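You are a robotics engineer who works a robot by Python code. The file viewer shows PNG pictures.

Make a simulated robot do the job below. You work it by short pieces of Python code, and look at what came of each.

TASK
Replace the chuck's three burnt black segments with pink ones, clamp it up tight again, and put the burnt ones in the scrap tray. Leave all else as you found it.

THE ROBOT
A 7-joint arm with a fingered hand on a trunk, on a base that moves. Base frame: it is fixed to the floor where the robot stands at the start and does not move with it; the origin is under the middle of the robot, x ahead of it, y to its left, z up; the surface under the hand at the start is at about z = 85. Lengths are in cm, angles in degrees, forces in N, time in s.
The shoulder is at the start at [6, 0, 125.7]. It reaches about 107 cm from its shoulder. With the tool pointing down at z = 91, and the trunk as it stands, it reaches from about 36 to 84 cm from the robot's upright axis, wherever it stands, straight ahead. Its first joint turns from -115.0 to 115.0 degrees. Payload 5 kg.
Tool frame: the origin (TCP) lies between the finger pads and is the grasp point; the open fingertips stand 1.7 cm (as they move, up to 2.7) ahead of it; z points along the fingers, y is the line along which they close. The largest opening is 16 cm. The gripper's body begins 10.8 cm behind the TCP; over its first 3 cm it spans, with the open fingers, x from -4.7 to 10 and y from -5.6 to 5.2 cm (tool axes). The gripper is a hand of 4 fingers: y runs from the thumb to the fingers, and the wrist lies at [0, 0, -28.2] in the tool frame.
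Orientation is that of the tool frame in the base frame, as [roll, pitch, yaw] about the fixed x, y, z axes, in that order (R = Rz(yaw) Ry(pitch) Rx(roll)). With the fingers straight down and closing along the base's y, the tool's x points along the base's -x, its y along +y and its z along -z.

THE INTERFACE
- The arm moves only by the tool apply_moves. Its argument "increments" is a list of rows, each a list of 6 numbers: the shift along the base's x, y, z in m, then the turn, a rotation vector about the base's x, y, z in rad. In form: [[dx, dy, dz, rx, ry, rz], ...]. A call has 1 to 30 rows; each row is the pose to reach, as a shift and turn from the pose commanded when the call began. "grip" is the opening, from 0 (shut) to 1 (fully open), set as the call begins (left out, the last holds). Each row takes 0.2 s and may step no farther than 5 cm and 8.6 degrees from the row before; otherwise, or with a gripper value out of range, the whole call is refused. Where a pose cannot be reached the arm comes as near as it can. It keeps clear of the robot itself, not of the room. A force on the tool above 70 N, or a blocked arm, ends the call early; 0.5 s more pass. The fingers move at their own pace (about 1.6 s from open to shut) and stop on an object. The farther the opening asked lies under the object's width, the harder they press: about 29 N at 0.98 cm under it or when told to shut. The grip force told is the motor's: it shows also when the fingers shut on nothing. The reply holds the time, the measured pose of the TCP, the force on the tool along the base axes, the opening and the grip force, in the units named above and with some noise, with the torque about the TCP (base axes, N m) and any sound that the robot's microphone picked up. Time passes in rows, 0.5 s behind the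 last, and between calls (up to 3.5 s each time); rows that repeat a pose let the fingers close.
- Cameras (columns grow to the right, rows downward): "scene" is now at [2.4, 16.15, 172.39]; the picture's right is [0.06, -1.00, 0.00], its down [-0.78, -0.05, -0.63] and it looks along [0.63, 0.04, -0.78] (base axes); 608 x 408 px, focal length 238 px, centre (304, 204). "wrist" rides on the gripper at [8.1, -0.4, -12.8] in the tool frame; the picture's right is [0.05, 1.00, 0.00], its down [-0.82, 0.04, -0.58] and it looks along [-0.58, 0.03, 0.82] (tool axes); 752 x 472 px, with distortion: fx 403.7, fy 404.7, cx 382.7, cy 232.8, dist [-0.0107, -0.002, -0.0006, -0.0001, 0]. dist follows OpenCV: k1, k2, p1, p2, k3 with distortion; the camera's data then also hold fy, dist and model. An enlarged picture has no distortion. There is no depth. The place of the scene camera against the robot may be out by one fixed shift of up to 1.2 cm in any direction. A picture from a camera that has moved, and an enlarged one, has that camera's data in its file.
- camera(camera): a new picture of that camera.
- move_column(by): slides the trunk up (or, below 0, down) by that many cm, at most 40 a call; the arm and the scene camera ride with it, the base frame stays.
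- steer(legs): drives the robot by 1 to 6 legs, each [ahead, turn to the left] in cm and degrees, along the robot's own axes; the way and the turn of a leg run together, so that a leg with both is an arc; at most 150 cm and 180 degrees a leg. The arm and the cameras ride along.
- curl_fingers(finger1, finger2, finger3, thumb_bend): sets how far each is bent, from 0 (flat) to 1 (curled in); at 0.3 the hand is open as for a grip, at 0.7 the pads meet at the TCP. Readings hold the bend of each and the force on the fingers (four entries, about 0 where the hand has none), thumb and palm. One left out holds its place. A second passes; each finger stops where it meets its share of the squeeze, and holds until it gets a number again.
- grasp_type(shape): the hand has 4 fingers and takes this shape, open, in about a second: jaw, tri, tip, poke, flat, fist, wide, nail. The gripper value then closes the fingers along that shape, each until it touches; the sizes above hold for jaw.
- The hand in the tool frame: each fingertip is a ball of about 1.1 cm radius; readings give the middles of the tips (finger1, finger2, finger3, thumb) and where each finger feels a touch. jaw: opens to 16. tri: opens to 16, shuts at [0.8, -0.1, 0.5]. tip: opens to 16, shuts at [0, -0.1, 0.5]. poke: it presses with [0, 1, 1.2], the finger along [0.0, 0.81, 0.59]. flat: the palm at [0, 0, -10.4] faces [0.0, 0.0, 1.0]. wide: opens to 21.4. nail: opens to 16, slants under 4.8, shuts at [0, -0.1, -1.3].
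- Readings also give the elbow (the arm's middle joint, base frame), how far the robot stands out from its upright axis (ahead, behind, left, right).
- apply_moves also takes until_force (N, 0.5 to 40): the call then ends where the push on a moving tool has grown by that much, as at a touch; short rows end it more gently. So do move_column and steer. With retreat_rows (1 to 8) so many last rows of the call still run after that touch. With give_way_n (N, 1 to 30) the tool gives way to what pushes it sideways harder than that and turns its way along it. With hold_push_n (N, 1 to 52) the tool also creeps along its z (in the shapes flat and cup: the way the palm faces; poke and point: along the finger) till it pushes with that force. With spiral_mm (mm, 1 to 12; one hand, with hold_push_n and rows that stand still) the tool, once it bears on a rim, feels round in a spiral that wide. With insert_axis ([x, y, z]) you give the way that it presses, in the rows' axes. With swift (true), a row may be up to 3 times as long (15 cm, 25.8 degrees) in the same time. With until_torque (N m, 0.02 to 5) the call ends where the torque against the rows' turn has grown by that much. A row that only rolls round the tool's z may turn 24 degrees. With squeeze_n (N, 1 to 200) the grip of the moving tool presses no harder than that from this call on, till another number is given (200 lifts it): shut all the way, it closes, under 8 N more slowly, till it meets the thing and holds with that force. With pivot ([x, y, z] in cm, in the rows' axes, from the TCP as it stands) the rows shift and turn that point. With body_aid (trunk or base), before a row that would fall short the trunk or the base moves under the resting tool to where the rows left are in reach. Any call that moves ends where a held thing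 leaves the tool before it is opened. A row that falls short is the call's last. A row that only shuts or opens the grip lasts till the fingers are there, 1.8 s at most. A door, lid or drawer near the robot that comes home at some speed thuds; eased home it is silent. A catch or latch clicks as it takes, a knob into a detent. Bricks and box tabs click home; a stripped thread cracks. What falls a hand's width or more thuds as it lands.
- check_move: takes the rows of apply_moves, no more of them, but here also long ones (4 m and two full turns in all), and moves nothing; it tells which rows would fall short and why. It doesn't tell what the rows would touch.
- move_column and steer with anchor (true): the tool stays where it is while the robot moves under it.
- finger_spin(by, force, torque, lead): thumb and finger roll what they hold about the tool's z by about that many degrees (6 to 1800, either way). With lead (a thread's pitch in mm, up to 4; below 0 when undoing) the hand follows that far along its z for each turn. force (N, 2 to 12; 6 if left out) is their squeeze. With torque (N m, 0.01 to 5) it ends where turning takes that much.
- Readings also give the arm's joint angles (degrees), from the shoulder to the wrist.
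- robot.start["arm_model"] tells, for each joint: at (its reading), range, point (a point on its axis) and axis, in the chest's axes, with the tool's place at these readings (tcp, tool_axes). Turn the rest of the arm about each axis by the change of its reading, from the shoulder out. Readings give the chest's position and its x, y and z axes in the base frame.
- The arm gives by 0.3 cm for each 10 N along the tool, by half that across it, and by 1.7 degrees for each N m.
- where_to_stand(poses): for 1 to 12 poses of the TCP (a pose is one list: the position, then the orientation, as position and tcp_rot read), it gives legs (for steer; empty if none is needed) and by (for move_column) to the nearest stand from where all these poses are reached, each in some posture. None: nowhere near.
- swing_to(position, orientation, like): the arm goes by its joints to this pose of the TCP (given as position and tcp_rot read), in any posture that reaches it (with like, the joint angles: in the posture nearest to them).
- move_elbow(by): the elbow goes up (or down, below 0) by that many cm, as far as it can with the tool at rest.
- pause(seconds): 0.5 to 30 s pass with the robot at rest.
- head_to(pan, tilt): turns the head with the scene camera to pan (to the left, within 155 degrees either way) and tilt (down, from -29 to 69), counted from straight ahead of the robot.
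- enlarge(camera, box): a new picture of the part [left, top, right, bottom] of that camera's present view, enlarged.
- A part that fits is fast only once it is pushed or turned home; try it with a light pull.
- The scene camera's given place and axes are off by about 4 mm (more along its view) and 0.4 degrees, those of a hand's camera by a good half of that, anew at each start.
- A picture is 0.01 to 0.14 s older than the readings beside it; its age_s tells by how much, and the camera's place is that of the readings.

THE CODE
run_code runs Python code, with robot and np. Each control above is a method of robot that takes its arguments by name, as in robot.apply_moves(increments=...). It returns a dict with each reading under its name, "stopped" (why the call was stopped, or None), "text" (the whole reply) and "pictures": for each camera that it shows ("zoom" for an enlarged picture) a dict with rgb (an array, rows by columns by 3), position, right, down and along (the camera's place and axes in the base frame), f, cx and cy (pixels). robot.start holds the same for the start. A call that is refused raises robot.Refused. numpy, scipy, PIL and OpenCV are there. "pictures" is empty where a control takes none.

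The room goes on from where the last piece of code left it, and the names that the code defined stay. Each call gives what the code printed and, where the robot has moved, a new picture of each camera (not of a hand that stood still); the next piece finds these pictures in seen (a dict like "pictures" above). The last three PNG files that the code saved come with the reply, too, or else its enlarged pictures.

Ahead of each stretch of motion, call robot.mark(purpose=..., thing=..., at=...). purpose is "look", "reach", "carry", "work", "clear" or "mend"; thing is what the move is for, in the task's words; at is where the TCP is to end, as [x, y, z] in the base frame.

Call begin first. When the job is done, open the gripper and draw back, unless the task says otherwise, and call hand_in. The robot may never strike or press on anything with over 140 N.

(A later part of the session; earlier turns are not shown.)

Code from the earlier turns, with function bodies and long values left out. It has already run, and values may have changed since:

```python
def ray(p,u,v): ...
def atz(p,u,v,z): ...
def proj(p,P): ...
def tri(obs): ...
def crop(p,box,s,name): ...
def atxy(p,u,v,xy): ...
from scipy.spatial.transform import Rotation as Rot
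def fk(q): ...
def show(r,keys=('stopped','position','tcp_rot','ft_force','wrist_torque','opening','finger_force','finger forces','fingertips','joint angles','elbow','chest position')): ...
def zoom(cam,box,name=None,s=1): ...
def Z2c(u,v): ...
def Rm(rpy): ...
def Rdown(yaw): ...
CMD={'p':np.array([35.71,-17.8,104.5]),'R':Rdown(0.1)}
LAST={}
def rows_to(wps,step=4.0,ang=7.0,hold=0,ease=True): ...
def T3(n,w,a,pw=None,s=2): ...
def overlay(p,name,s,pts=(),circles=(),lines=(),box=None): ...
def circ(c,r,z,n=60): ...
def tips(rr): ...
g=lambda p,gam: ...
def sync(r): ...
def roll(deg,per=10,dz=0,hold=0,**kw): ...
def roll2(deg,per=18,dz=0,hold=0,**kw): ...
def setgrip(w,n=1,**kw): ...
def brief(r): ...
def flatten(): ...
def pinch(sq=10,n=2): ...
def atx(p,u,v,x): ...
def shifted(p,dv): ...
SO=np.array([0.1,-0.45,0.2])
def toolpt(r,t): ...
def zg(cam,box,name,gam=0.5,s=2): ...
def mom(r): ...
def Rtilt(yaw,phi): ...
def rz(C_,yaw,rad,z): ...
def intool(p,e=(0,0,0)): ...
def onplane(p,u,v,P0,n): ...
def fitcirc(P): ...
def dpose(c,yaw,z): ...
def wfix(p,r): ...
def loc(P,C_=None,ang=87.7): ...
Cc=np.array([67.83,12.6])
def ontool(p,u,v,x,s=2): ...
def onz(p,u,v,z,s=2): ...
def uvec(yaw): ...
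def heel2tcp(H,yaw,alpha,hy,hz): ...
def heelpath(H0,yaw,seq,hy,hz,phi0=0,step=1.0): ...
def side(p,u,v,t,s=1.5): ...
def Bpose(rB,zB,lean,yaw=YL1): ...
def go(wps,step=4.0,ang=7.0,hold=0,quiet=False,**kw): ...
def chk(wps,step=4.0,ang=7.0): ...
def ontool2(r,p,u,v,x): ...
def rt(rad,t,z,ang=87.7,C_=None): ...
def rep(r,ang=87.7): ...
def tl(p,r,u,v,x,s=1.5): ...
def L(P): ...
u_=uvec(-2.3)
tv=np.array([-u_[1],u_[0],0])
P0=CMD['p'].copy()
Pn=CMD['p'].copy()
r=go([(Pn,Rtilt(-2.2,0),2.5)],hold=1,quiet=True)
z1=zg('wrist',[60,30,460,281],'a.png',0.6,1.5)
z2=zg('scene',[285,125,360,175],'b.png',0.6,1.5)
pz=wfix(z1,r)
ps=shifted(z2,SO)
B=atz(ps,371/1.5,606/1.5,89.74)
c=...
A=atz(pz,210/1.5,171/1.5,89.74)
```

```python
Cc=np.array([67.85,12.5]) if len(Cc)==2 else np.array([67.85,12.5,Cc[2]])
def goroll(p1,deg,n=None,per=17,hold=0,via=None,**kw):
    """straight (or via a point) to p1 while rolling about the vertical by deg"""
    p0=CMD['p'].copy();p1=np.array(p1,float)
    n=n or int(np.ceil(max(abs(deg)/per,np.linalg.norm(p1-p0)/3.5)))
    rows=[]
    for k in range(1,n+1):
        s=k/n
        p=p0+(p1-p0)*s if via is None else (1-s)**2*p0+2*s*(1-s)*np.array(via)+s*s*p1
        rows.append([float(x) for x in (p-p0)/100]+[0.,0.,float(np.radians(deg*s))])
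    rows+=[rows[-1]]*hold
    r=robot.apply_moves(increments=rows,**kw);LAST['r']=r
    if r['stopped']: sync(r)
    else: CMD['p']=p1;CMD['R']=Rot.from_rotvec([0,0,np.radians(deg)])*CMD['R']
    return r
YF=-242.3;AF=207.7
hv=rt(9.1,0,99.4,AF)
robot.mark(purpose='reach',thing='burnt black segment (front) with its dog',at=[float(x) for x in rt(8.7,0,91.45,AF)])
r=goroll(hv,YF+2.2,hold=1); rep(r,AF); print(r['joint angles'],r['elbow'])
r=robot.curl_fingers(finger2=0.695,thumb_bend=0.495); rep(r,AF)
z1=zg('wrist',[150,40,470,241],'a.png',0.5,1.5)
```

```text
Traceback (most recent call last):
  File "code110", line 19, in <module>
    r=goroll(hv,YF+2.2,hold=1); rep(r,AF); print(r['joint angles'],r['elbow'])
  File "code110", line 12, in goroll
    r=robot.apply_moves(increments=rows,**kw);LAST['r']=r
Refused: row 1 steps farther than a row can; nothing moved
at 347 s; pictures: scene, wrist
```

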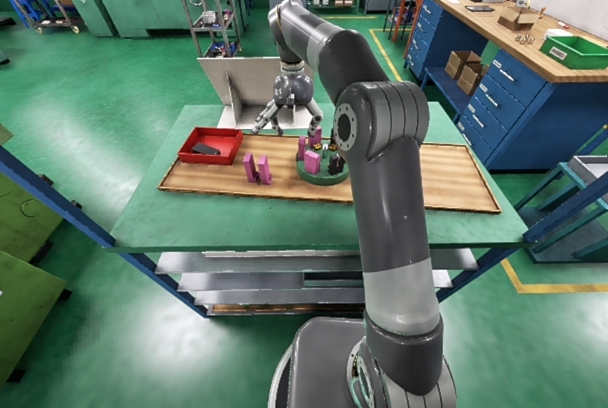

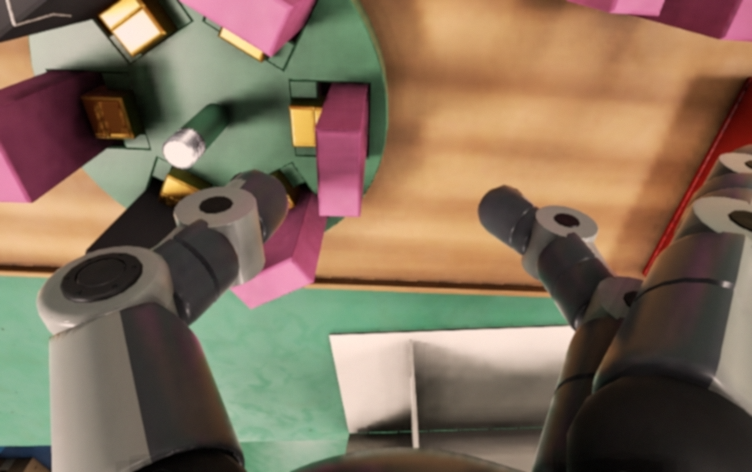

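```python
r=goroll(hv,YF+2.2,per=8.4,hold=1); rep(r,AF); print(r['joint angles'],r['elbow'])
r=robot.curl_fingers(finger2=0.695,thumb_bend=0.495); rep(r,AF)
z1=zg('wrist',[150,40,470,241],'a.png',0.5,1.5)
```

```text
TCP [9.18 0.1 ] 99.64 [180.0, -0.1, -62.4] stopped False F [-0.5, 0.2, 0.4] T [0.0, -0.02, 0.03] ff [0.0, 0.1, 0.1, 0.0, 0.0, 0.0] open 7.65
   f2 [-0.06, 4.87, 0.6] [14.05  0.03] 99.04 
   th [-0.07, -5.15, 0.5] [4.03 0.04] 99.14 
[-33.4, 19.6, -32.0, 87.1, -16.5, 91.0, 125.9] [20.44, 7.2, 133.25]
TCP [9.17 0.09] 99.64 [180.0, -0.1, -62.3] stopped False F [0.02, 0.0, -0.13] T [0.02, 0.02, -0.02] ff [0.0, 0.0, 0.1, 0.0, 0.0, 0.1] open 16.54
   f2 [-0.03, 3.72, 0.88] [12.89  0.06] 98.76 
   th [-0.1, -5.38, 0.38] [ 3.79 -0.01] 99.26
at 355 s; pictures: scene, wrist, a.png
```

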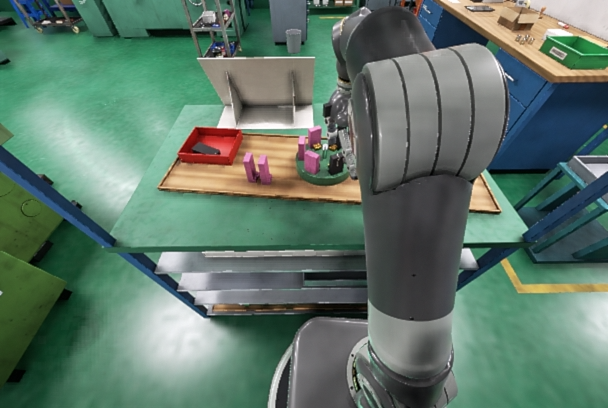

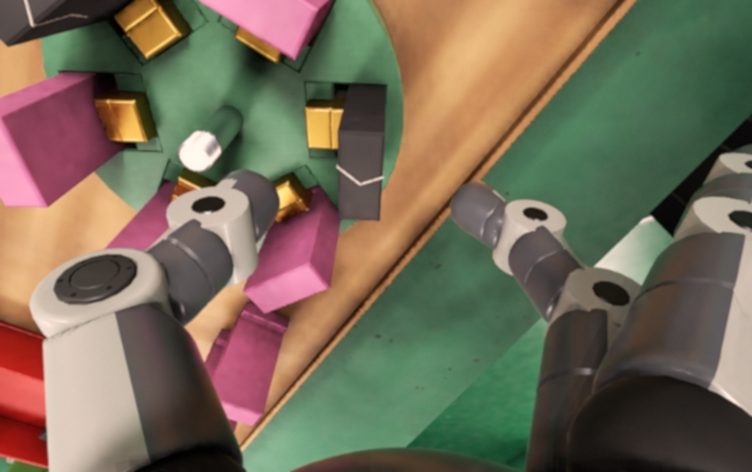

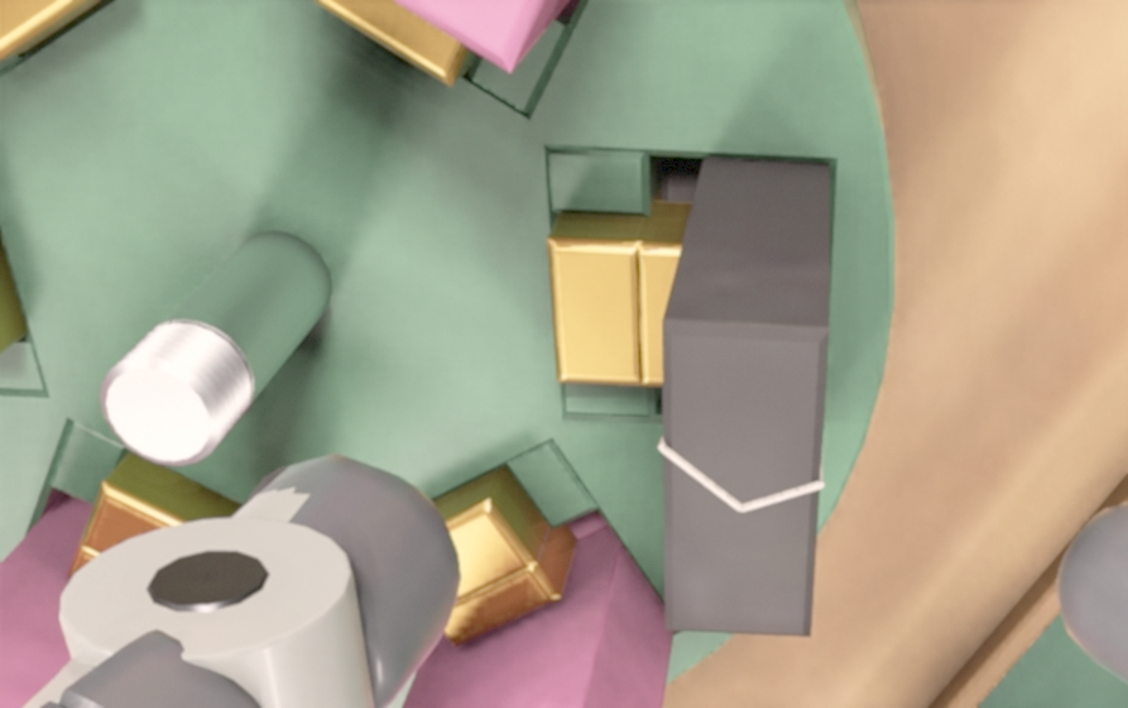

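```python
CMD['p']=CMD['p']+[0,0,0.2]
pz=wfix(z1,r)
def M_(p,pts,z,ang,s=1.5): return [tuple(float(x) for x in loc(atz(p,u/s,v/s,z),ang=ang)) for u,v in pts]
print('pocket',M_(pz,[(545,145),(837,158),(563,418)],89.8,AF))
print('dog',M_(pz,[(549,237),(558,383)],91.05,AF))
print('seg top',M_(pz,[(664,318),(829,325),(810,635),(667,630)],96.7,AF))
print('stud',M_(pz,[(158,418)],95.3,AF))
```

```text
pocket [(4.79, 1.96), (9.31, 1.99), (4.82, -2.62)]
dog [(4.99, 0.94), (4.99, -1.42)]
seg top [(7.26, 1.94), (9.17, 1.95), (9.15, -2.35), (7.25, -2.37)]
stud [(0.47, -0.31)]
at 355 s; pictures: none, as the robot has not moved
```

```python
r=go([(rt(9.25,-0.1,97.0,AF),None,1.3),(rt(9.2,-0.1,95.5,AF),None,1.0),(rt(8.98,-0.1,93.2,AF),None,1.0)],hold=2,quiet=True); rep(r,AF)
z1=zg('wrist',[150,90,470,291],'a.png',0.5,1.5)
```

```text
TCP [9.03 0.08] 93.2 [180.0, -0.1, -62.3] stopped False F [-0.01, -0.21, 0.28] T [0.02, 0.02, -0.01] ff [0.0, 0.0, 0.1, 0.0, 0.0, 0.0] open 16.55
   f2 [0.01, 1.31, 0.54] [10.34  0.09] 92.66 
   th [-0.1, -5.38, 0.38] [ 3.65 -0.02] 92.82
at 357 s; pictures: scene, wrist, a.png
```

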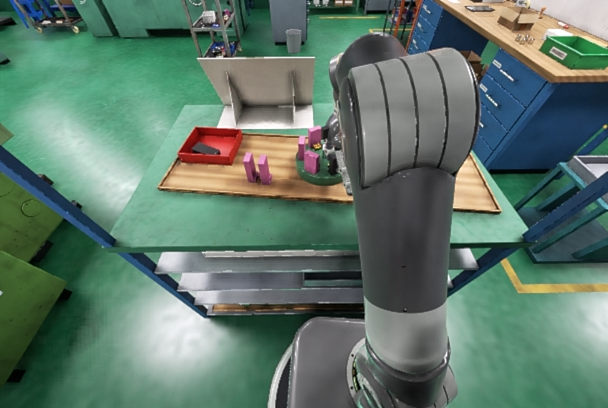

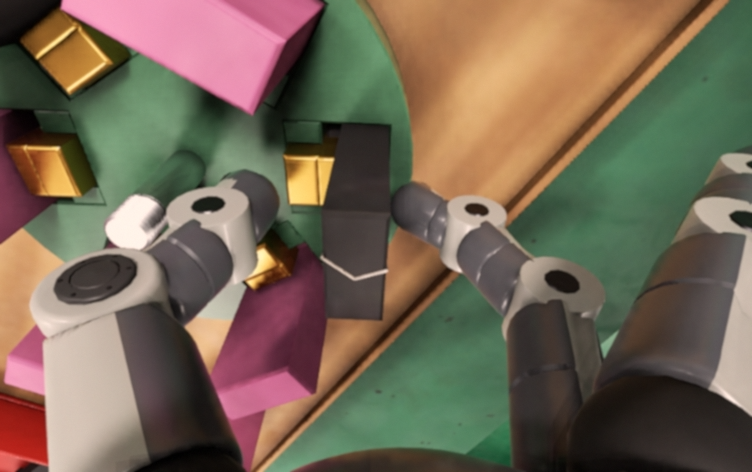

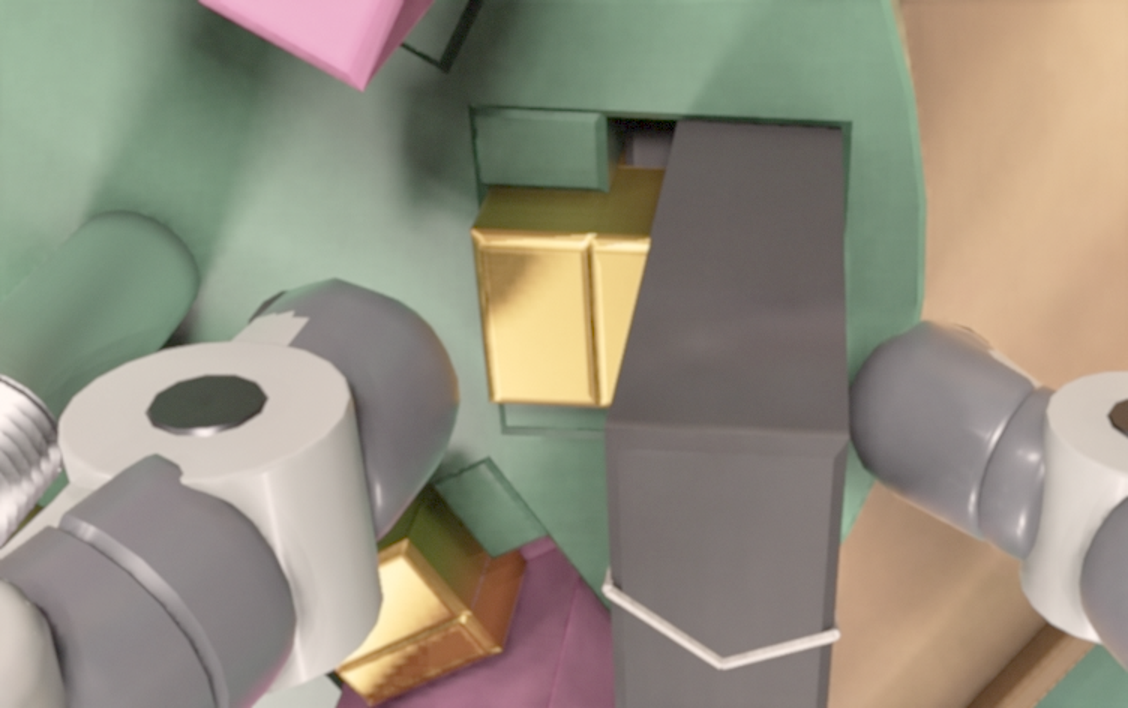

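```python
pz=wfix(z1,r)
for dz in (0,0.15):
    print('pocket',M_(pz,[(468,105),(853,121),(502,434)],89.74+dz,AF))
    print('dog',M_(pz,[(470,229),(490,403)],91.0+dz,AF))
    print('seg',M_(pz,[(680,121),(841,127)],89.64+dz,AF),'top',M_(pz,[(606,421),(849,430)],96.62+dz,AF))
pw=wfix(seen['wrist'],r);print('far top',M_(pw,[(326,318),(382,319)],96.72,AF,s=1))
```

```text
pocket [(4.74, 1.85), (9.29, 1.9), (4.79, -2.74)]
dog [(4.93, 0.85), (4.97, -1.48)]
seg [(7.23, 1.75), (9.15, 1.78)] top [(7.21, 1.88), (9.13, 1.9)]
pocket [(4.78, 1.9), (9.28, 1.95), (4.83, -2.65)]
dog [(4.97, 0.92), (5.01, -1.38)]
seg [(7.24, 1.8), (9.15, 1.83)] top [(7.24, 1.97), (9.12, 1.99)]
far top [(7.23, -2.31), (9.1, -2.26)]
at 357 s; pictures: none, as the robot has not moved
```

```python
r=go([(rt(8.95,-0.38,92.2,AF),None,0.6),(rt(8.95,-0.38,91.0,AF),None,0.15)],until_force=2.0,quiet=True); rep(r,AF)
r=robot.pause(seconds=0.5); rep(r,AF)
z1=zg('wrist',[200,110,460,273],'a.png',0.5,1.5)
```

```text
TCP [ 9.07 -0.31] 91.65 [180.0, -0.1, -62.3] stopped True F [-0.2, 0.2, 1.4] T [-0.01, 0.02, 0.02] ff [0.0, 2.2, 0.0, 0.1, 0.1, 0.0] open 16.59
   f2 [0.01, 1.2, 0.7] [10.27 -0.3 ] 90.95  touch [10.04 -0.4 ] 89.74 d=[ 0.16  0.19 -1.21]
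   th [-0.01, -5.52, 0.42] [ 3.55 -0.32] 91.23 
TCP [ 9.05 -0.32] 91.6 [180.0, -0.1, -62.3] stopped False F [0.17, -0.14, 1.66] T [-0.02, 0.0, 0.01] ff [0.0, 0.8, 0.1, 0.0, 0.2, 0.0] open 16.59
   f2 [-0.07, 1.33, 0.58] [10.38 -0.39] 91.02  touch [10.09 -0.52] 89.89 d=[ 0.2   0.25 -1.13]
   th [-0.01, -5.52, 0.42] [ 3.53 -0.33] 91.18
at 359 s; pictures: scene, wrist, a.png
```

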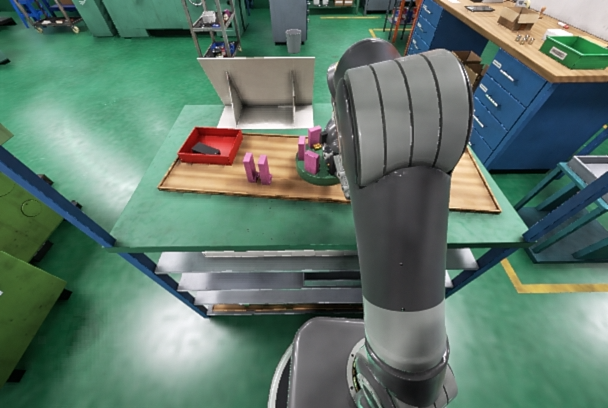

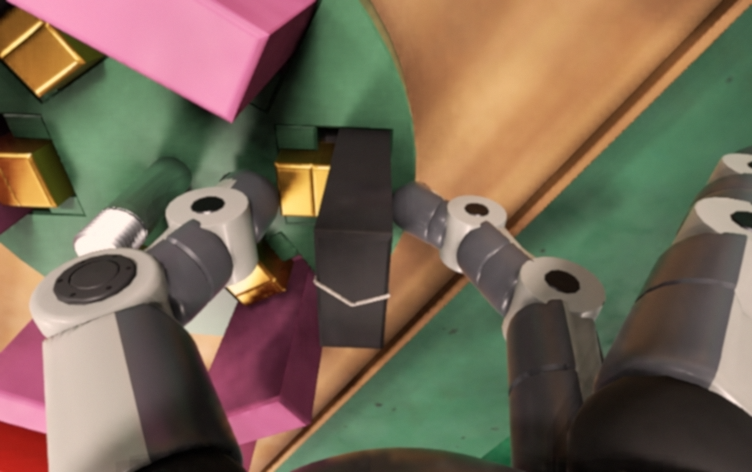

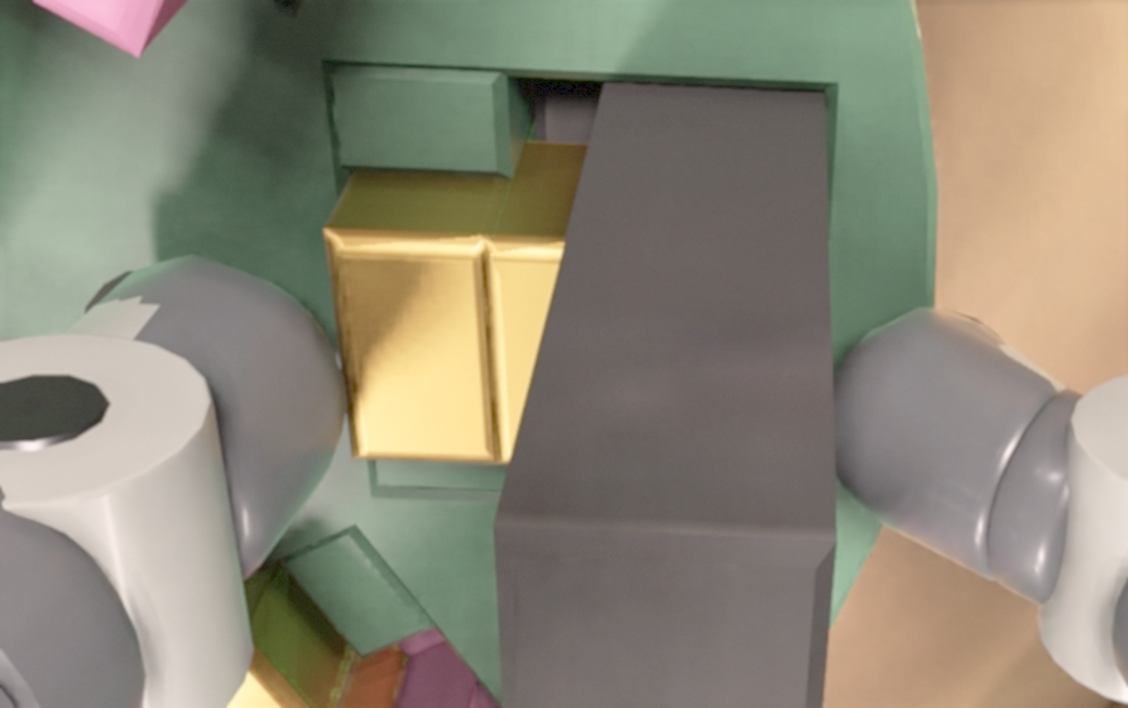

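```python
pz=wfix(z1,r)
print('dog',M_(pz,[(323,228),(354,457)],91.05,AF),'pocket',M_(pz,[(322,59),(839,83),(370,497)],89.8,AF))
r=robot.curl_fingers(finger2=0.708,thumb_bend=0.505); rep(r,AF)
P0=CMD['p'].copy()
r=go([(P0+[0,0,-0.15],Rtilt(YF,-1.3))],ang=0.7,hold=2,quiet=True); rep(r,AF)
```

```text
dog [(5.05, 1.1), (5.1, -1.19)] pocket [(4.87, 2.1), (9.36, 2.11), (4.88, -2.49)]
TCP [ 9.05 -0.31] 91.65 [180.0, -0.1, -62.3] stopped False F [0.13, -0.01, 1.39] T [-0.01, 0.03, 0.0] ff [0.0, 3.2, 0.0, 0.0, 2.1, 0.0] open 16.41
   f2 [0.02, 1.02, 0.68] [10.07 -0.29] 90.97  touch [ 9.62 -0.37] 90.17 d=[ 0.36  0.28 -0.8 ]
   th [0.07, -5.17, 0.44] [ 3.88 -0.24] 91.21  touch [ 4.82 -0.31] 90.88 d=[-0.86 -0.38 -0.33]
TCP [ 9.09 -0.3 ] 91.63 [178.9, 0.0, -62.2] stopped False F [0.37, 0.59, 4.48] T [0.15, -0.27, 0.03] ff [0.1, 0.7, 0.0, 0.0, 6.2, 0.0] open 16.5
   f2 [-0.02, 0.94, 0.56] [10.04 -0.32] 91.09  touch [ 9.12 -0.29] 91.14 d=[0.83 0.4  0.05]
   th [-0.02, -5.28, 0.43] [ 3.82 -0.33] 91.1  touch [ 3.77 -0.33] 90.11 d=[ 0.05  0.02 -0.99]
at 362 s; pictures: scene, wrist
```

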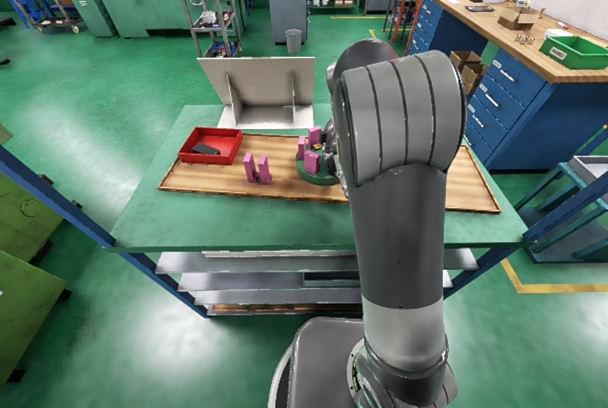

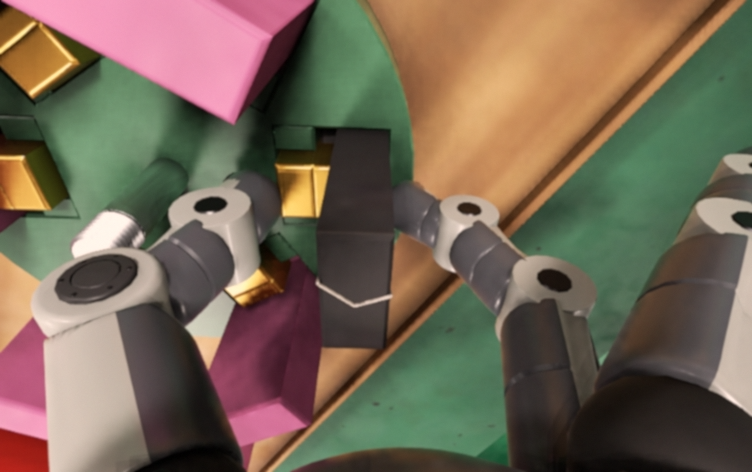

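```python
robot.mark(purpose='reach',thing='burnt black segment (front)',at=[float(x) for x in rt(8.45,-0.1,93.5,AF)])
r=robot.curl_fingers(finger2=0.66,thumb_bend=0.50)
r=go([(rt(8.95,-0.25,92.4,AF),Rtilt(YF,0),0.6),(rt(8.45,-0.13,93.45,AF),None,0.6)],hold=1,quiet=True); rep(r,AF)
r=setgrip(0,n=2,squeeze_n=22); rep(r,AF)
r=robot.pause(seconds=1.0); rep(r,AF)
z1=zg('wrist',[260,80,470,212],'a.png',0.5,1.5)
```

```text
TCP [ 8.38 -0.24] 93.25 [179.6, -0.2, -62.2] stopped False F [-0.1, 0.1, -0.5] T [0.0, 0.01, -0.03] ff [0.0, 0.0, 0.1, 0.0, 0.1, 0.0] open 16.45
   f2 [-0.01, 1.89, 0.54] [10.27 -0.25] 92.72 
   th [-0.02, -5.28, 0.43] [ 3.1  -0.27] 92.78 
TCP [ 8.34 -0.17] 93.15 [179.6, -0.2, -62.2] stopped False F [-0.17, 0.01, 0.05] T [-0.01, 0.03, -0.03] ff [0.0, 19.1, 0.0, 0.0, 19.0, 0.0] open 1.76
   f2 [0.03, 1.49, 0.52] [ 9.83 -0.13] 92.64  touch [ 9.2  -0.18] 92.66 d=[0.53 0.34 0.02]
   th [-0.01, -2.15, 0.33] [ 6.19 -0.18] 92.8  touch [ 7.15 -0.14] 92.76 d=[-0.83 -0.48 -0.04]
TCP [ 8.34 -0.17] 93.15 [179.6, -0.2, -62.2] stopped False F [-0.34, 0.05, -0.08] T [-0.02, 0.02, -0.02] ff [0.1, 19.1, 0.0, 0.0, 18.9, 0.0] open 1.75
   f2 [0.03, 1.49, 0.52] [ 9.83 -0.13] 92.64  touch [ 9.16 -0.18] 92.67 d=[0.57 0.36 0.03]
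   th [-0.01, -2.15, 0.33] [ 6.19 -0.18] 92.8  touch [ 7.07 -0.18] 92.79 d=[-0.78 -0.41 -0.01]
at 369 s; pictures: scene, wrist, a.png
```

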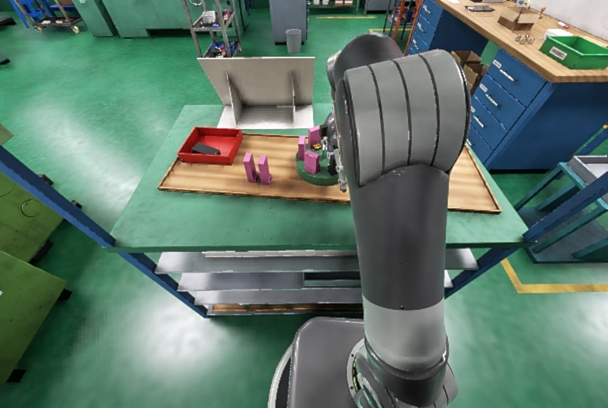

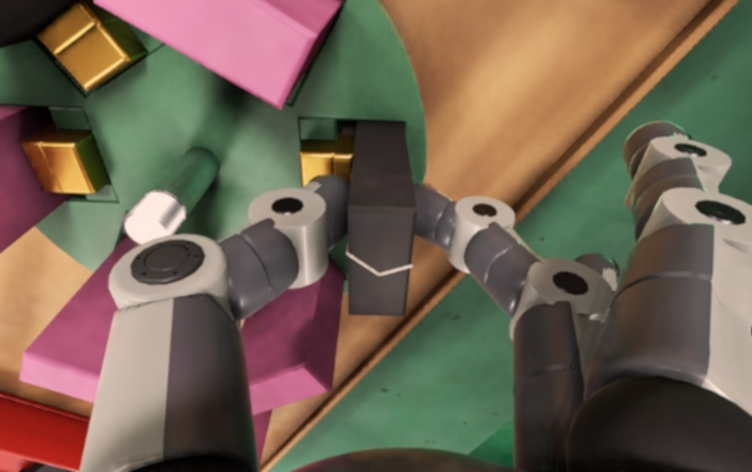

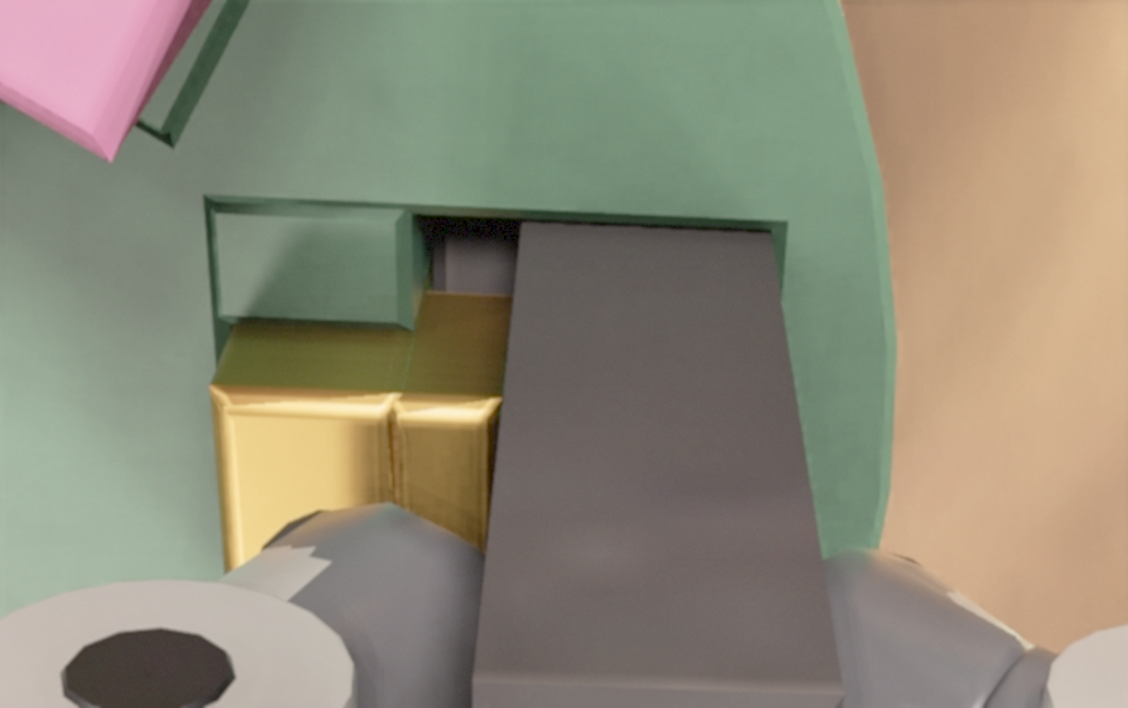

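```python
def mkG(yaw,By,Bz):
    P0=CMD['p'].copy();R0=CMD['R'];B0=P0+R0.apply([0,By,Bz]);u=uvec(yaw)
    def f(dr,dz,lean,st=0.3):
        R=Rtilt(yaw,lean);return (B0+u*dr+[0,0,dz]-R.apply([0,By,Bz]),R,st)
    return f
G=mkG(YF,-2.07,5.8)
robot.mark(purpose='carry',thing='burnt black segment (front) out of its pocket',at=[float(x) for x in G(1.0,2.45,-9)[0]])
r=go([G(0,1.6,0,0.4),G(0.02,2.05,-3),G(0.1,2.3,-8)],ang=1.3,hold=1,until_force=9,quiet=True); rep(r,AF)
z1=zg('wrist',[260,70,470,202],'a.png',0.5,1.5)
z2=zg('scene',[300,135,360,175],'b.png',0.6,1.5)
```

```text
TCP [ 7.63 -0.16] 96.02 [171.7, -0.1, -62.2] stopped False F [-1.1, -0.8, -2.5] T [-0.05, 0.06, -0.02] ff [0.0, 19.7, 0.0, 0.0, 18.4, 0.0] open 1.63
   f2 [-0.05, 1.52, 0.51] [ 9.21 -0.21] 95.73  touch [ 8.5  -0.12] 95.50 d=[ 0.66  0.25 -0.23]
   th [-0.01, -2.15, 0.33] [ 5.55 -0.18] 95.38  touch [ 6.55 -0.22] 95.45 d=[-0.9  -0.43  0.07]
at 372 s; pictures: scene, wrist, a.png, b.png
```

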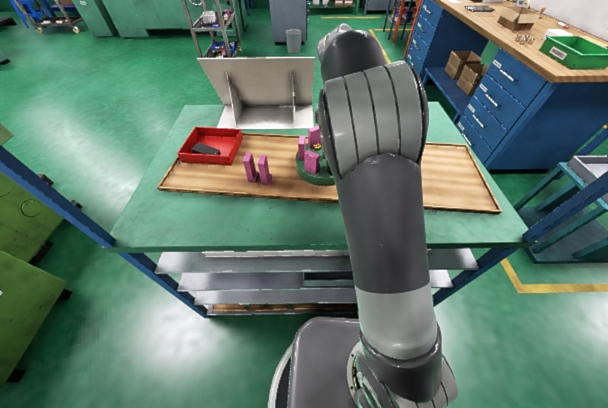

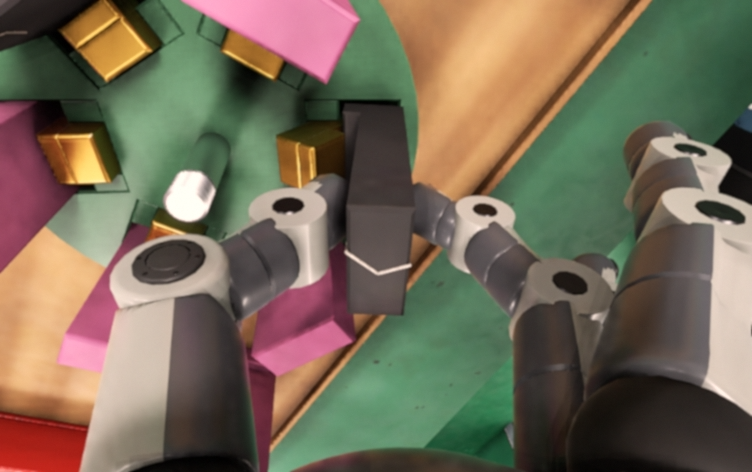

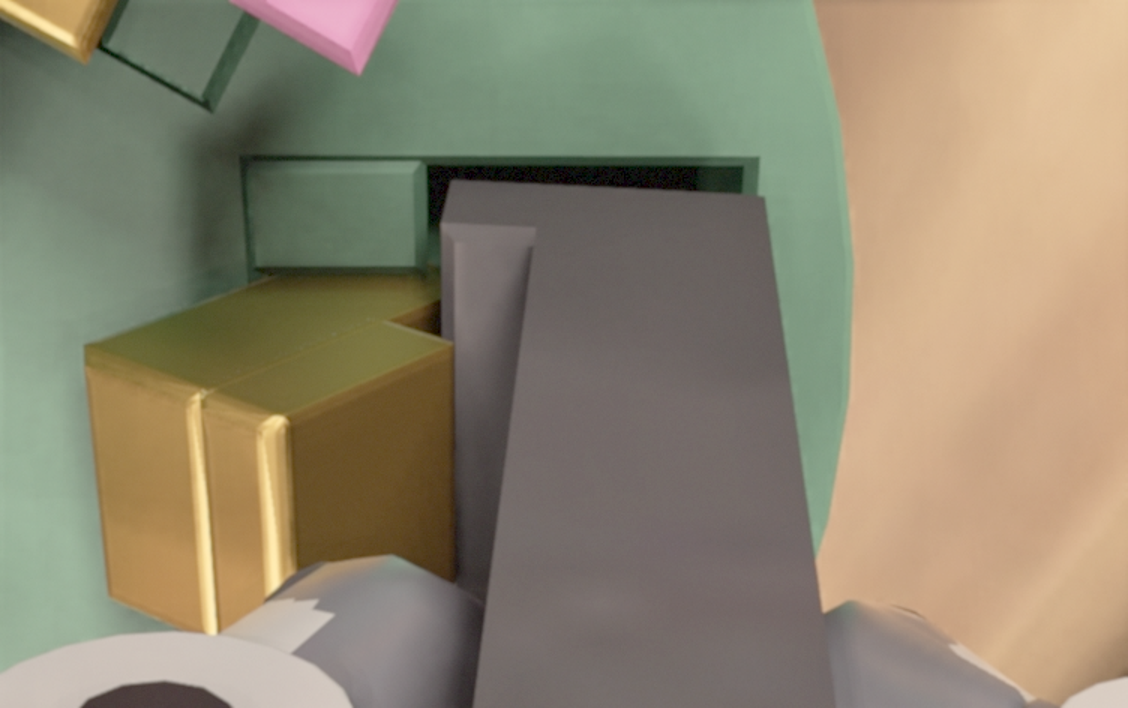

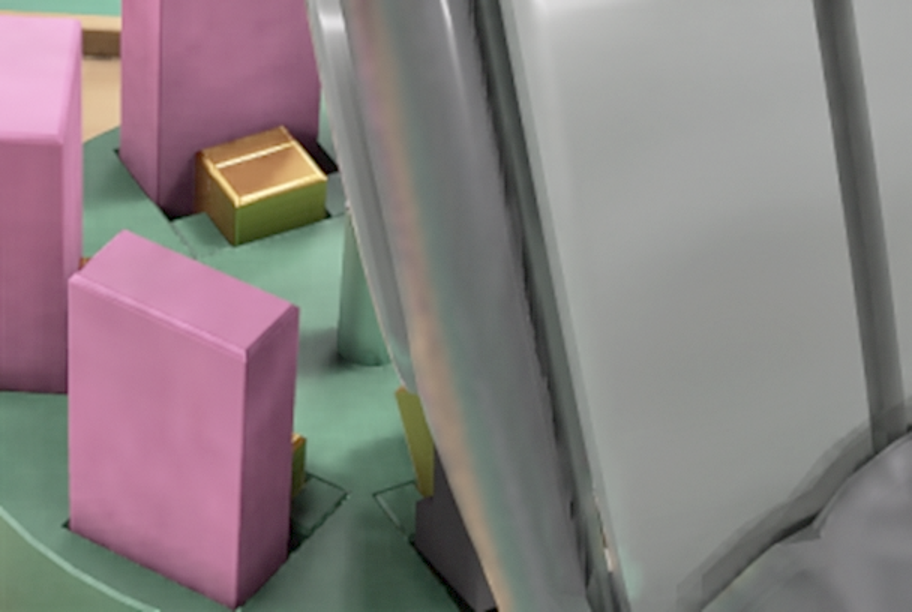

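```python
pz=wfix(z1,r)
def side2(p,u,v,t,ang,s=1.5):
    a=np.radians(ang);n=np.array([-np.sin(a),np.cos(a),0])
    P=onplane(p,u/s,v/s,np.array([Cc[0],Cc[1],0])+n*t,n);return (float(loc(P,ang=ang)[0]),round(float(P[2]),2))
pk=M_(pz,[(240,155),(760,157),(272,275)],89.82,AF);print(pk)
t0=pk[0][1]-2.29
print({n:side2(pz,u,v,t0+1.16,AF) for n,(u,v) in dict(ti=(84,345),nt=(285,418),N=(453,345),L=(387,322)).items()})
print({n:side2(pz,u,v,t0+2.15,AF) for n,(u,v) in dict(B=(450,180),T=(441,224),heel=(765,196)).items()})
for k in (G(0.1,2.3,-8),): print(k[0],k[0]+k[1].apply([0,-2.07,5.8]),CMD['p'])
```

```text
[(4.69, 2.0), (9.19, 2.02), (4.9, 0.96)]
{'ti': (3.38, 91.21), 'nt': (5.0, 92.71), 'N': (6.4, 91.24), 'L': (5.87, 90.72)}
{'B': (6.45, 90.0), 'T': (6.31, 91.13), 'heel': (9.14, 90.37)}
[60.95  9.03 95.98] [62.05  9.6  89.95] [60.95  9.03 95.98]
at 372 s; pictures: none, as the robot has not moved
```

```python
r=go([G(0.4,2.3,-8,0.12),G(0.7,2.15,-7,0.12),G(1.0,2.1,-6,0.12)],ang=1.0,hold=1,until_force=5,quiet=True); rep(r,AF)
z1=zg('wrist',[240,70,450,202],'a.png',0.5,1.5)
```

```text
TCP [ 8.65 -0.14] 95.81 [173.8, -0.1, -62.2] stopped True F [-1.1, -0.2, -0.9] T [0.01, -0.01, -0.03] ff [0.0, 20.7, 0.0, 0.0, 20.1, 0.0] open 1.67
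   f2 [0.03, 1.6, 0.47] [10.29 -0.1 ] 95.52  touch [ 9.49 -0.1 ] 95.46 d=[ 0.71  0.37 -0.06]
   th [0.04, -2.21, 0.35] [ 6.49 -0.1 ] 95.22  touch [ 7.57 -0.22] 95.28 d=[-1.01 -0.4   0.06]
at 379 s; pictures: scene, wrist, a.png
```

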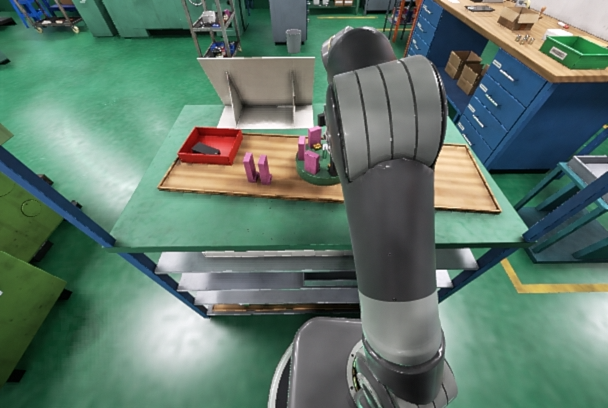

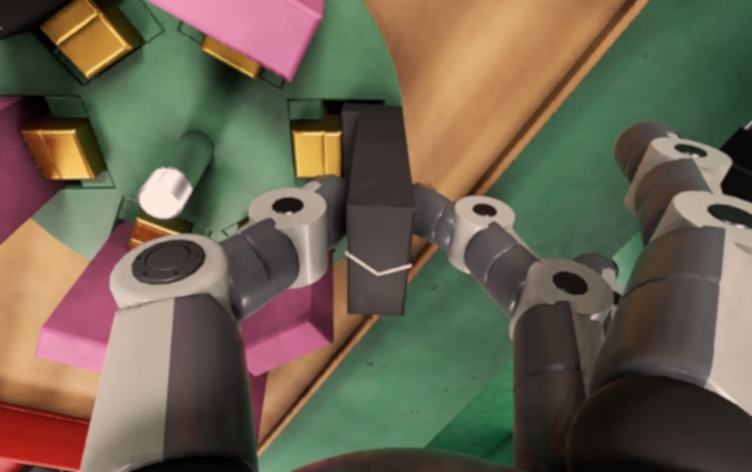

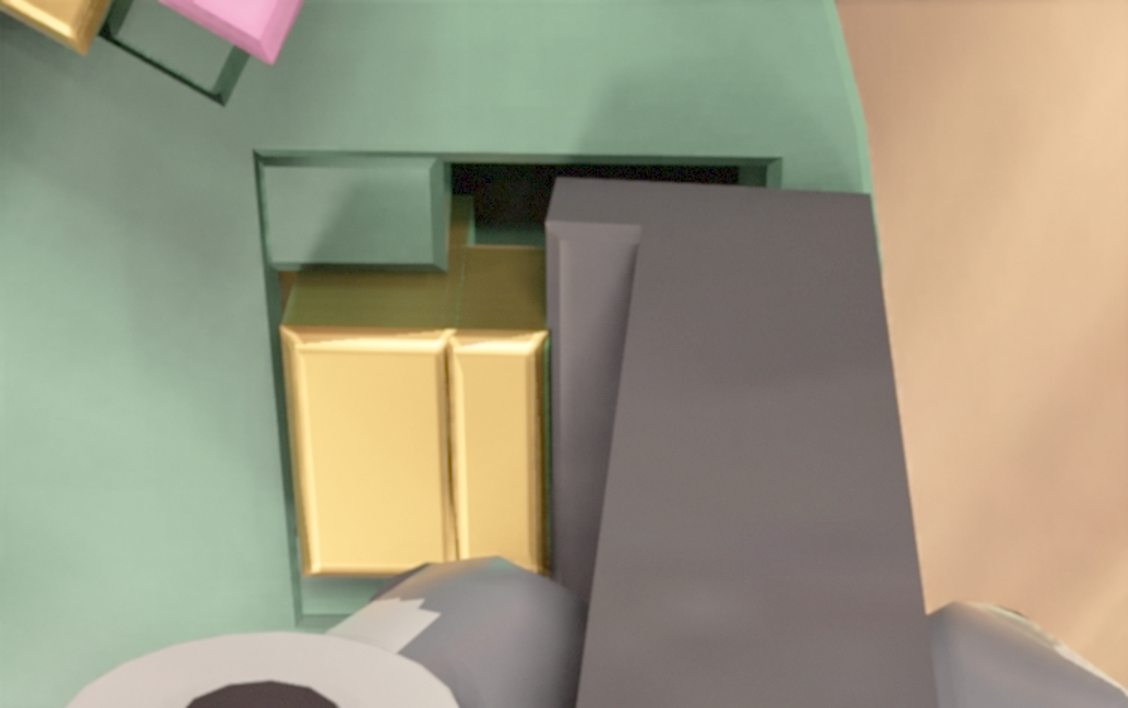

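```python
zt=zg('scene',[172,120,252,174],'a.png',0.7,1.5); zts=shifted(zt,SO)
```

```text
at 379 s; pictures: a.png
```

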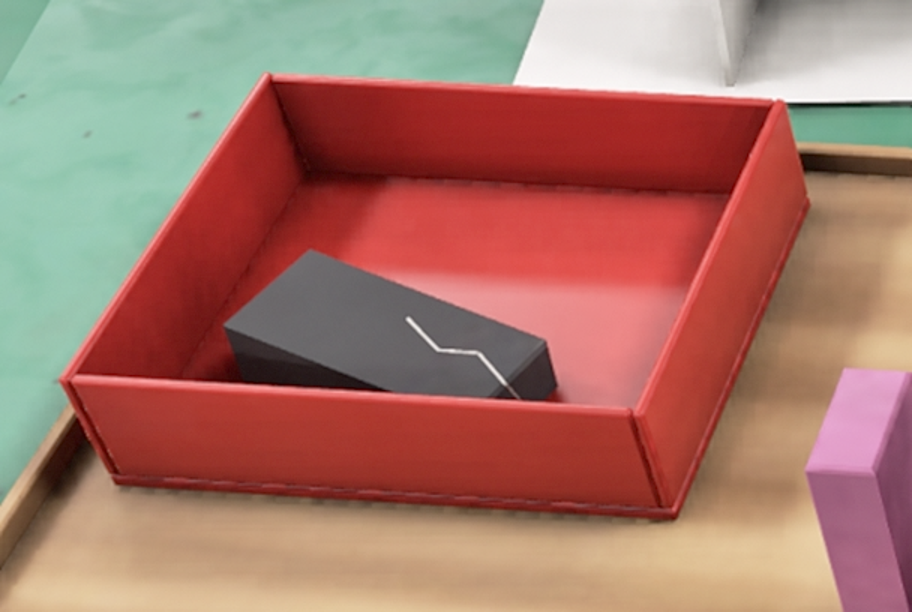

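```python
print([atz(zts,u/1.5,v/1.5,z) for u,v,z in [(224,327,88.85),(309,250,88.85),(545,341,88.1)]])
def path_rows(pts,yaws,leans,n=None,maxs=4.5,maxa=8.3):
    """smooth rows through pts with yaw/lean keyed to them (yaw may run past 180); first key = present pose"""
    from scipy.interpolate import PchipInterpolator as PI
    pts=np.array(pts,float);yaws=np.array(yaws,float);leans=np.array(leans,float)
    d=[max(np.linalg.norm(pts[i+1]-pts[i])/(maxs if np.isscalar(maxs) else maxs[i]),np.hypot(yaws[i+1]-yaws[i],leans[i+1]-leans[i])/maxa) for i in range(len(pts)-1)]
    s=np.r_[0,np.cumsum(d)];fp=PI(s,pts)
    n=n or int(np.ceil(s[-1]))
    out=[]
    for k in range(1,n+1):
        q=s[-1]*k/n
        out.append((fp(q),Rtilt(np.interp(q,s,yaws),np.interp(q,s,leans))))
    return out
def torows(poses):
    p0,R0=CMD['p'],CMD['R']
    return [[float(x) for x in list((p-p0)/100)+list((R*R0.inv()).as_rotvec())] for p,R in poses]
def run(poses,hold=0,**kw):
    poses=list(poses)+[poses[-1]]*hold
    while poses:
        k=len(poses) if len(poses)<=30 else min(30,len(poses)-3)
        part,poses=poses[:k],poses[k:]
        r=robot.apply_moves(increments=torows(part),**kw);LAST['r']=r
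        if r['stopped']: sync(r);print('STOP',r['stopped']);return r
        CMD['p'],CMD['R']=np.array(part[-1][0]),part[-1][1]
        kw.pop('grip',None)
    return r
def maxstep(poses):
    P=[(CMD['p'],CMD['R'])]+list(poses)
    return max(np.linalg.norm(a[0]-b[0]) for a,b in zip(P,P[1:])),max(np.degrees((a[1]*b[1].inv()).magnitude()) for a,b in zip(P,P[1:]))
CMD['R']=Rtilt(YF+0.1,-6.2)
pts=[CMD['p'],rt(10.2,-0.14,97.2,AF),[56.3,9.0,99.3],[56.0,16,99.5],[60.5,23.3,99.5],[66.5,28,99.5],[71,37,99.3],[76.5,50,97.5],[78.8,57.2,93.0]]
yaws=[YF,YF,-220,-185,-145,-105,-65,-32,-24]
leans=[-6.2,-3,0,0,0,-2,-18,-38,-44]
ps_=path_rows(pts,yaws,leans,maxs=[1.0,3,4,4,4,4,4,2.8]);print(len(ps_),maxstep(ps_))
print(robot.check_move(increments=torows(ps_[::2]+[ps_[-1]]+[(np.array([78.8,57.2,91.5]),ps_[-1][1])]))['text'])
```

```text
[array([71.16, 61.6 , 88.85]), array([75.34, 60.19, 88.85]), array([71.98, 51.37, 88.1 ])]
32 (np.float64(3.2758309461756143), np.float64(8.20585440755647))
would fall short: row 13 (row 13: the arm is stretched; short by 3.7 cm and 267.0 degrees; another posture of the arm reaches the last pose; with body_aid the robot looks for a place from which the rows are in reach)
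fingertips at the last pose, as now bent (base frame): [[79.0, 64.8, 97.7], [79.4, 58.5, 92.2], [84.5, 62.5, 97.8], [78.3, 56.0, 89.7]]
at 379 s; pictures: scene, wrist
```

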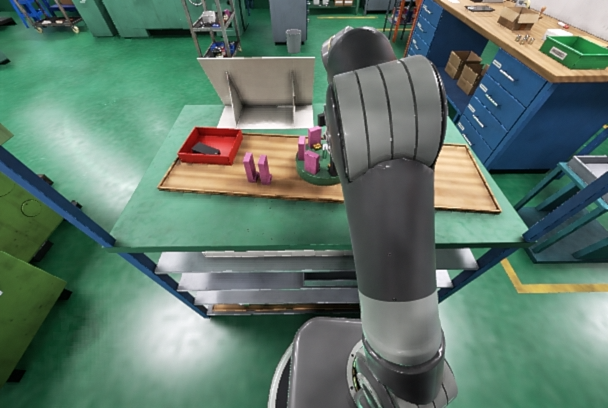

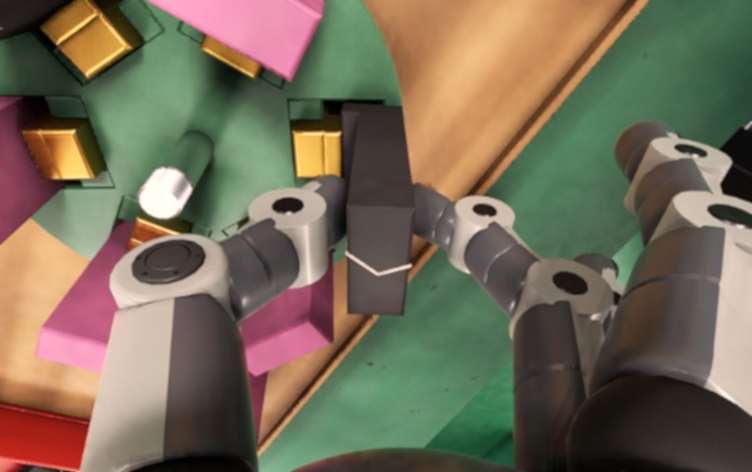

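```python
def torows(poses):
    p0,R0=CMD['p'],CMD['R'];out=[];prev=np.zeros(3)
    for p,R in poses:
        rv=(R*R0.inv()).as_rotvec();n=np.linalg.norm(rv)
        if n>1e-6:
            alt=rv*(1-2*np.pi/n)
            if np.linalg.norm(alt-prev)<np.linalg.norm(rv-prev): rv=alt
        prev=rv;out.append([float(x) for x in list((p-p0)/100)+list(rv)])
    return out
ps_=path_rows(pts,yaws,leans,n=32,maxs=[1.0,3,4,4,4,4,4,2.8]);print(len(ps_),maxstep(ps_))
print(robot.check_move(increments=torows(ps_[3:]+[(np.array([78.8,57.2,91.5]),ps_[-1][1])]))['text'])
for p,R in ps_[16:]: print(p,round(float(np.linalg.norm(p+R.apply([0,0,-28.2])-[6,0,98])),1),np.round(p+R.apply([0,-2.07,5.8]),1))
```

```text
32 (np.float64(3.2758309461756143), np.float64(8.20585440755647))
every row is in reach
fingertips at the last pose, as now bent (base frame): [[79.0, 64.8, 97.7], [79.4, 58.5, 92.2], [84.5, 62.5, 97.8], [78.3, 56.0, 89.7]]
[64.28 26.1  99.5 ] 70.1 [62.6 27.1 93.7]
[65.54 27.03 99.5 ] 71.3 [63.8 27.7 93.6]
[66.63 28.16 99.5 ] 72.3 [64.9 28.6 93.6]
[67.55 29.52 99.49] 72.3 [66.  29.7 93.5]
[68.37 31.08 99.46] 72.2 [67.2 31.  93.4]
[69.16 32.81 99.42] 72.0 [68.3 32.7 93.3]
[69.98 34.7  99.37] 71.8 [69.5 34.6 93.2]
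[70.88 36.75 99.31] 71.8 [70.7 36.7 93.2]
[71.96 39.1  99.18] 71.7 [72.2 39.2 93. ]
[73.21 41.9  98.9 ] 71.9 [73.7 42.3 92.8]
[74.49 44.88 98.5 ] 72.5 [75.3 45.7 92.4]
[75.68 47.81 97.99] 73.2 [76.6 49.1 92. ]
[76.66 50.44 97.38] 74.2 [77.7 52.1 91.5]
[77.48 52.82 96.32] 75.4 [78.5 54.7 90.6]
[78.19 55.07 94.78] 76.4 [79.2 57.2 89.1]
[78.8 57.2 93. ] 77.3 [79.8 59.5 87.4]
at 379 s; pictures: scene, wrist
```

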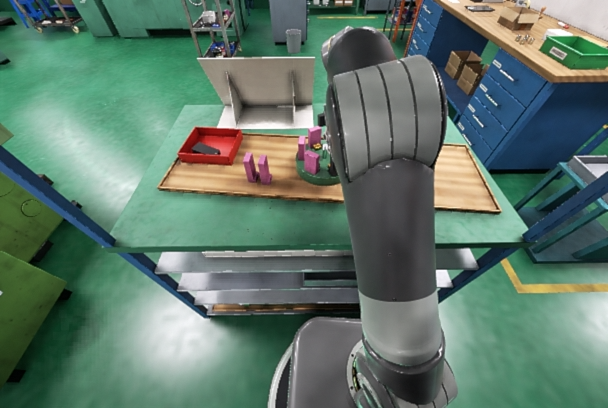

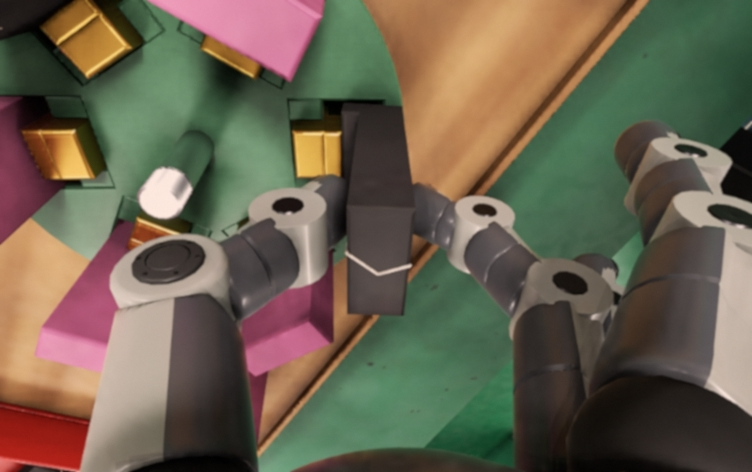

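```python
ps_=path_rows(pts,yaws,leans,n=30,maxs=[1.8,4,4,4,4,4,4.5,3.5]);print(maxstep(ps_))
assert maxstep(ps_)[1]<8.59
robot.mark(purpose='carry',thing='burnt black segment (front) to the scrap tray',at=[78.8,57.2,91.8])
r=run(ps_); brief(r)
r=go([([78.8,57.2,91.2],None,0.5)],until_force=2.5,quiet=True); brief(r)
zt=zg('scene',[165,100,265,167],'a.png',0.7,1.5)
```

```text
(np.float64(3.7554879396130723), np.float64(8.322896280403667))
{'stopped': None, 'position': [78.86, 57.31, 93.01], 'tcp_rot': [135.7, -0.3, 156.1], 'ft_force': [-0.3, 0.3, -2.2], 'wrist_torque': [-0.03, 0.02, 0.01], 'opening': 1.66, 'finger forces': [0.0, 19.4, 0.0, 0.1, 20.5, 0.0], 'bend': [0.27, 0.68, 0.27, 0.65], 'touch': [None, [-0.02, 0.82, 0.51], None, [-0.02, -1.21, 0.4]]} j7 -54.7 []
{'stopped': "stopped in row 4: the force on the tool changed by as much as was asked; the commanded pose now lies on the row's line, as far along as the tool got", 'position': [79.04, 57.27, 92.02], 'tcp_rot': [135.7, -0.5, 156.2], 'ft_force': [0.5, 0.1, -0.1], 'wrist_torque': [0.01, 0.02, 0.01], 'opening': 1.66, 'finger forces': [0.0, 19.7, 0.1, 0.0, 20.5, 0.0], 'bend': [0.27, 0.68, 0.27, 0.65], 'touch': [None, [0.07, 0.82, 0.52], None, [0.02, -1.23, 0.43]]} j7 -54.5 []
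at 386 s; pictures: scene, wrist, a.png
```

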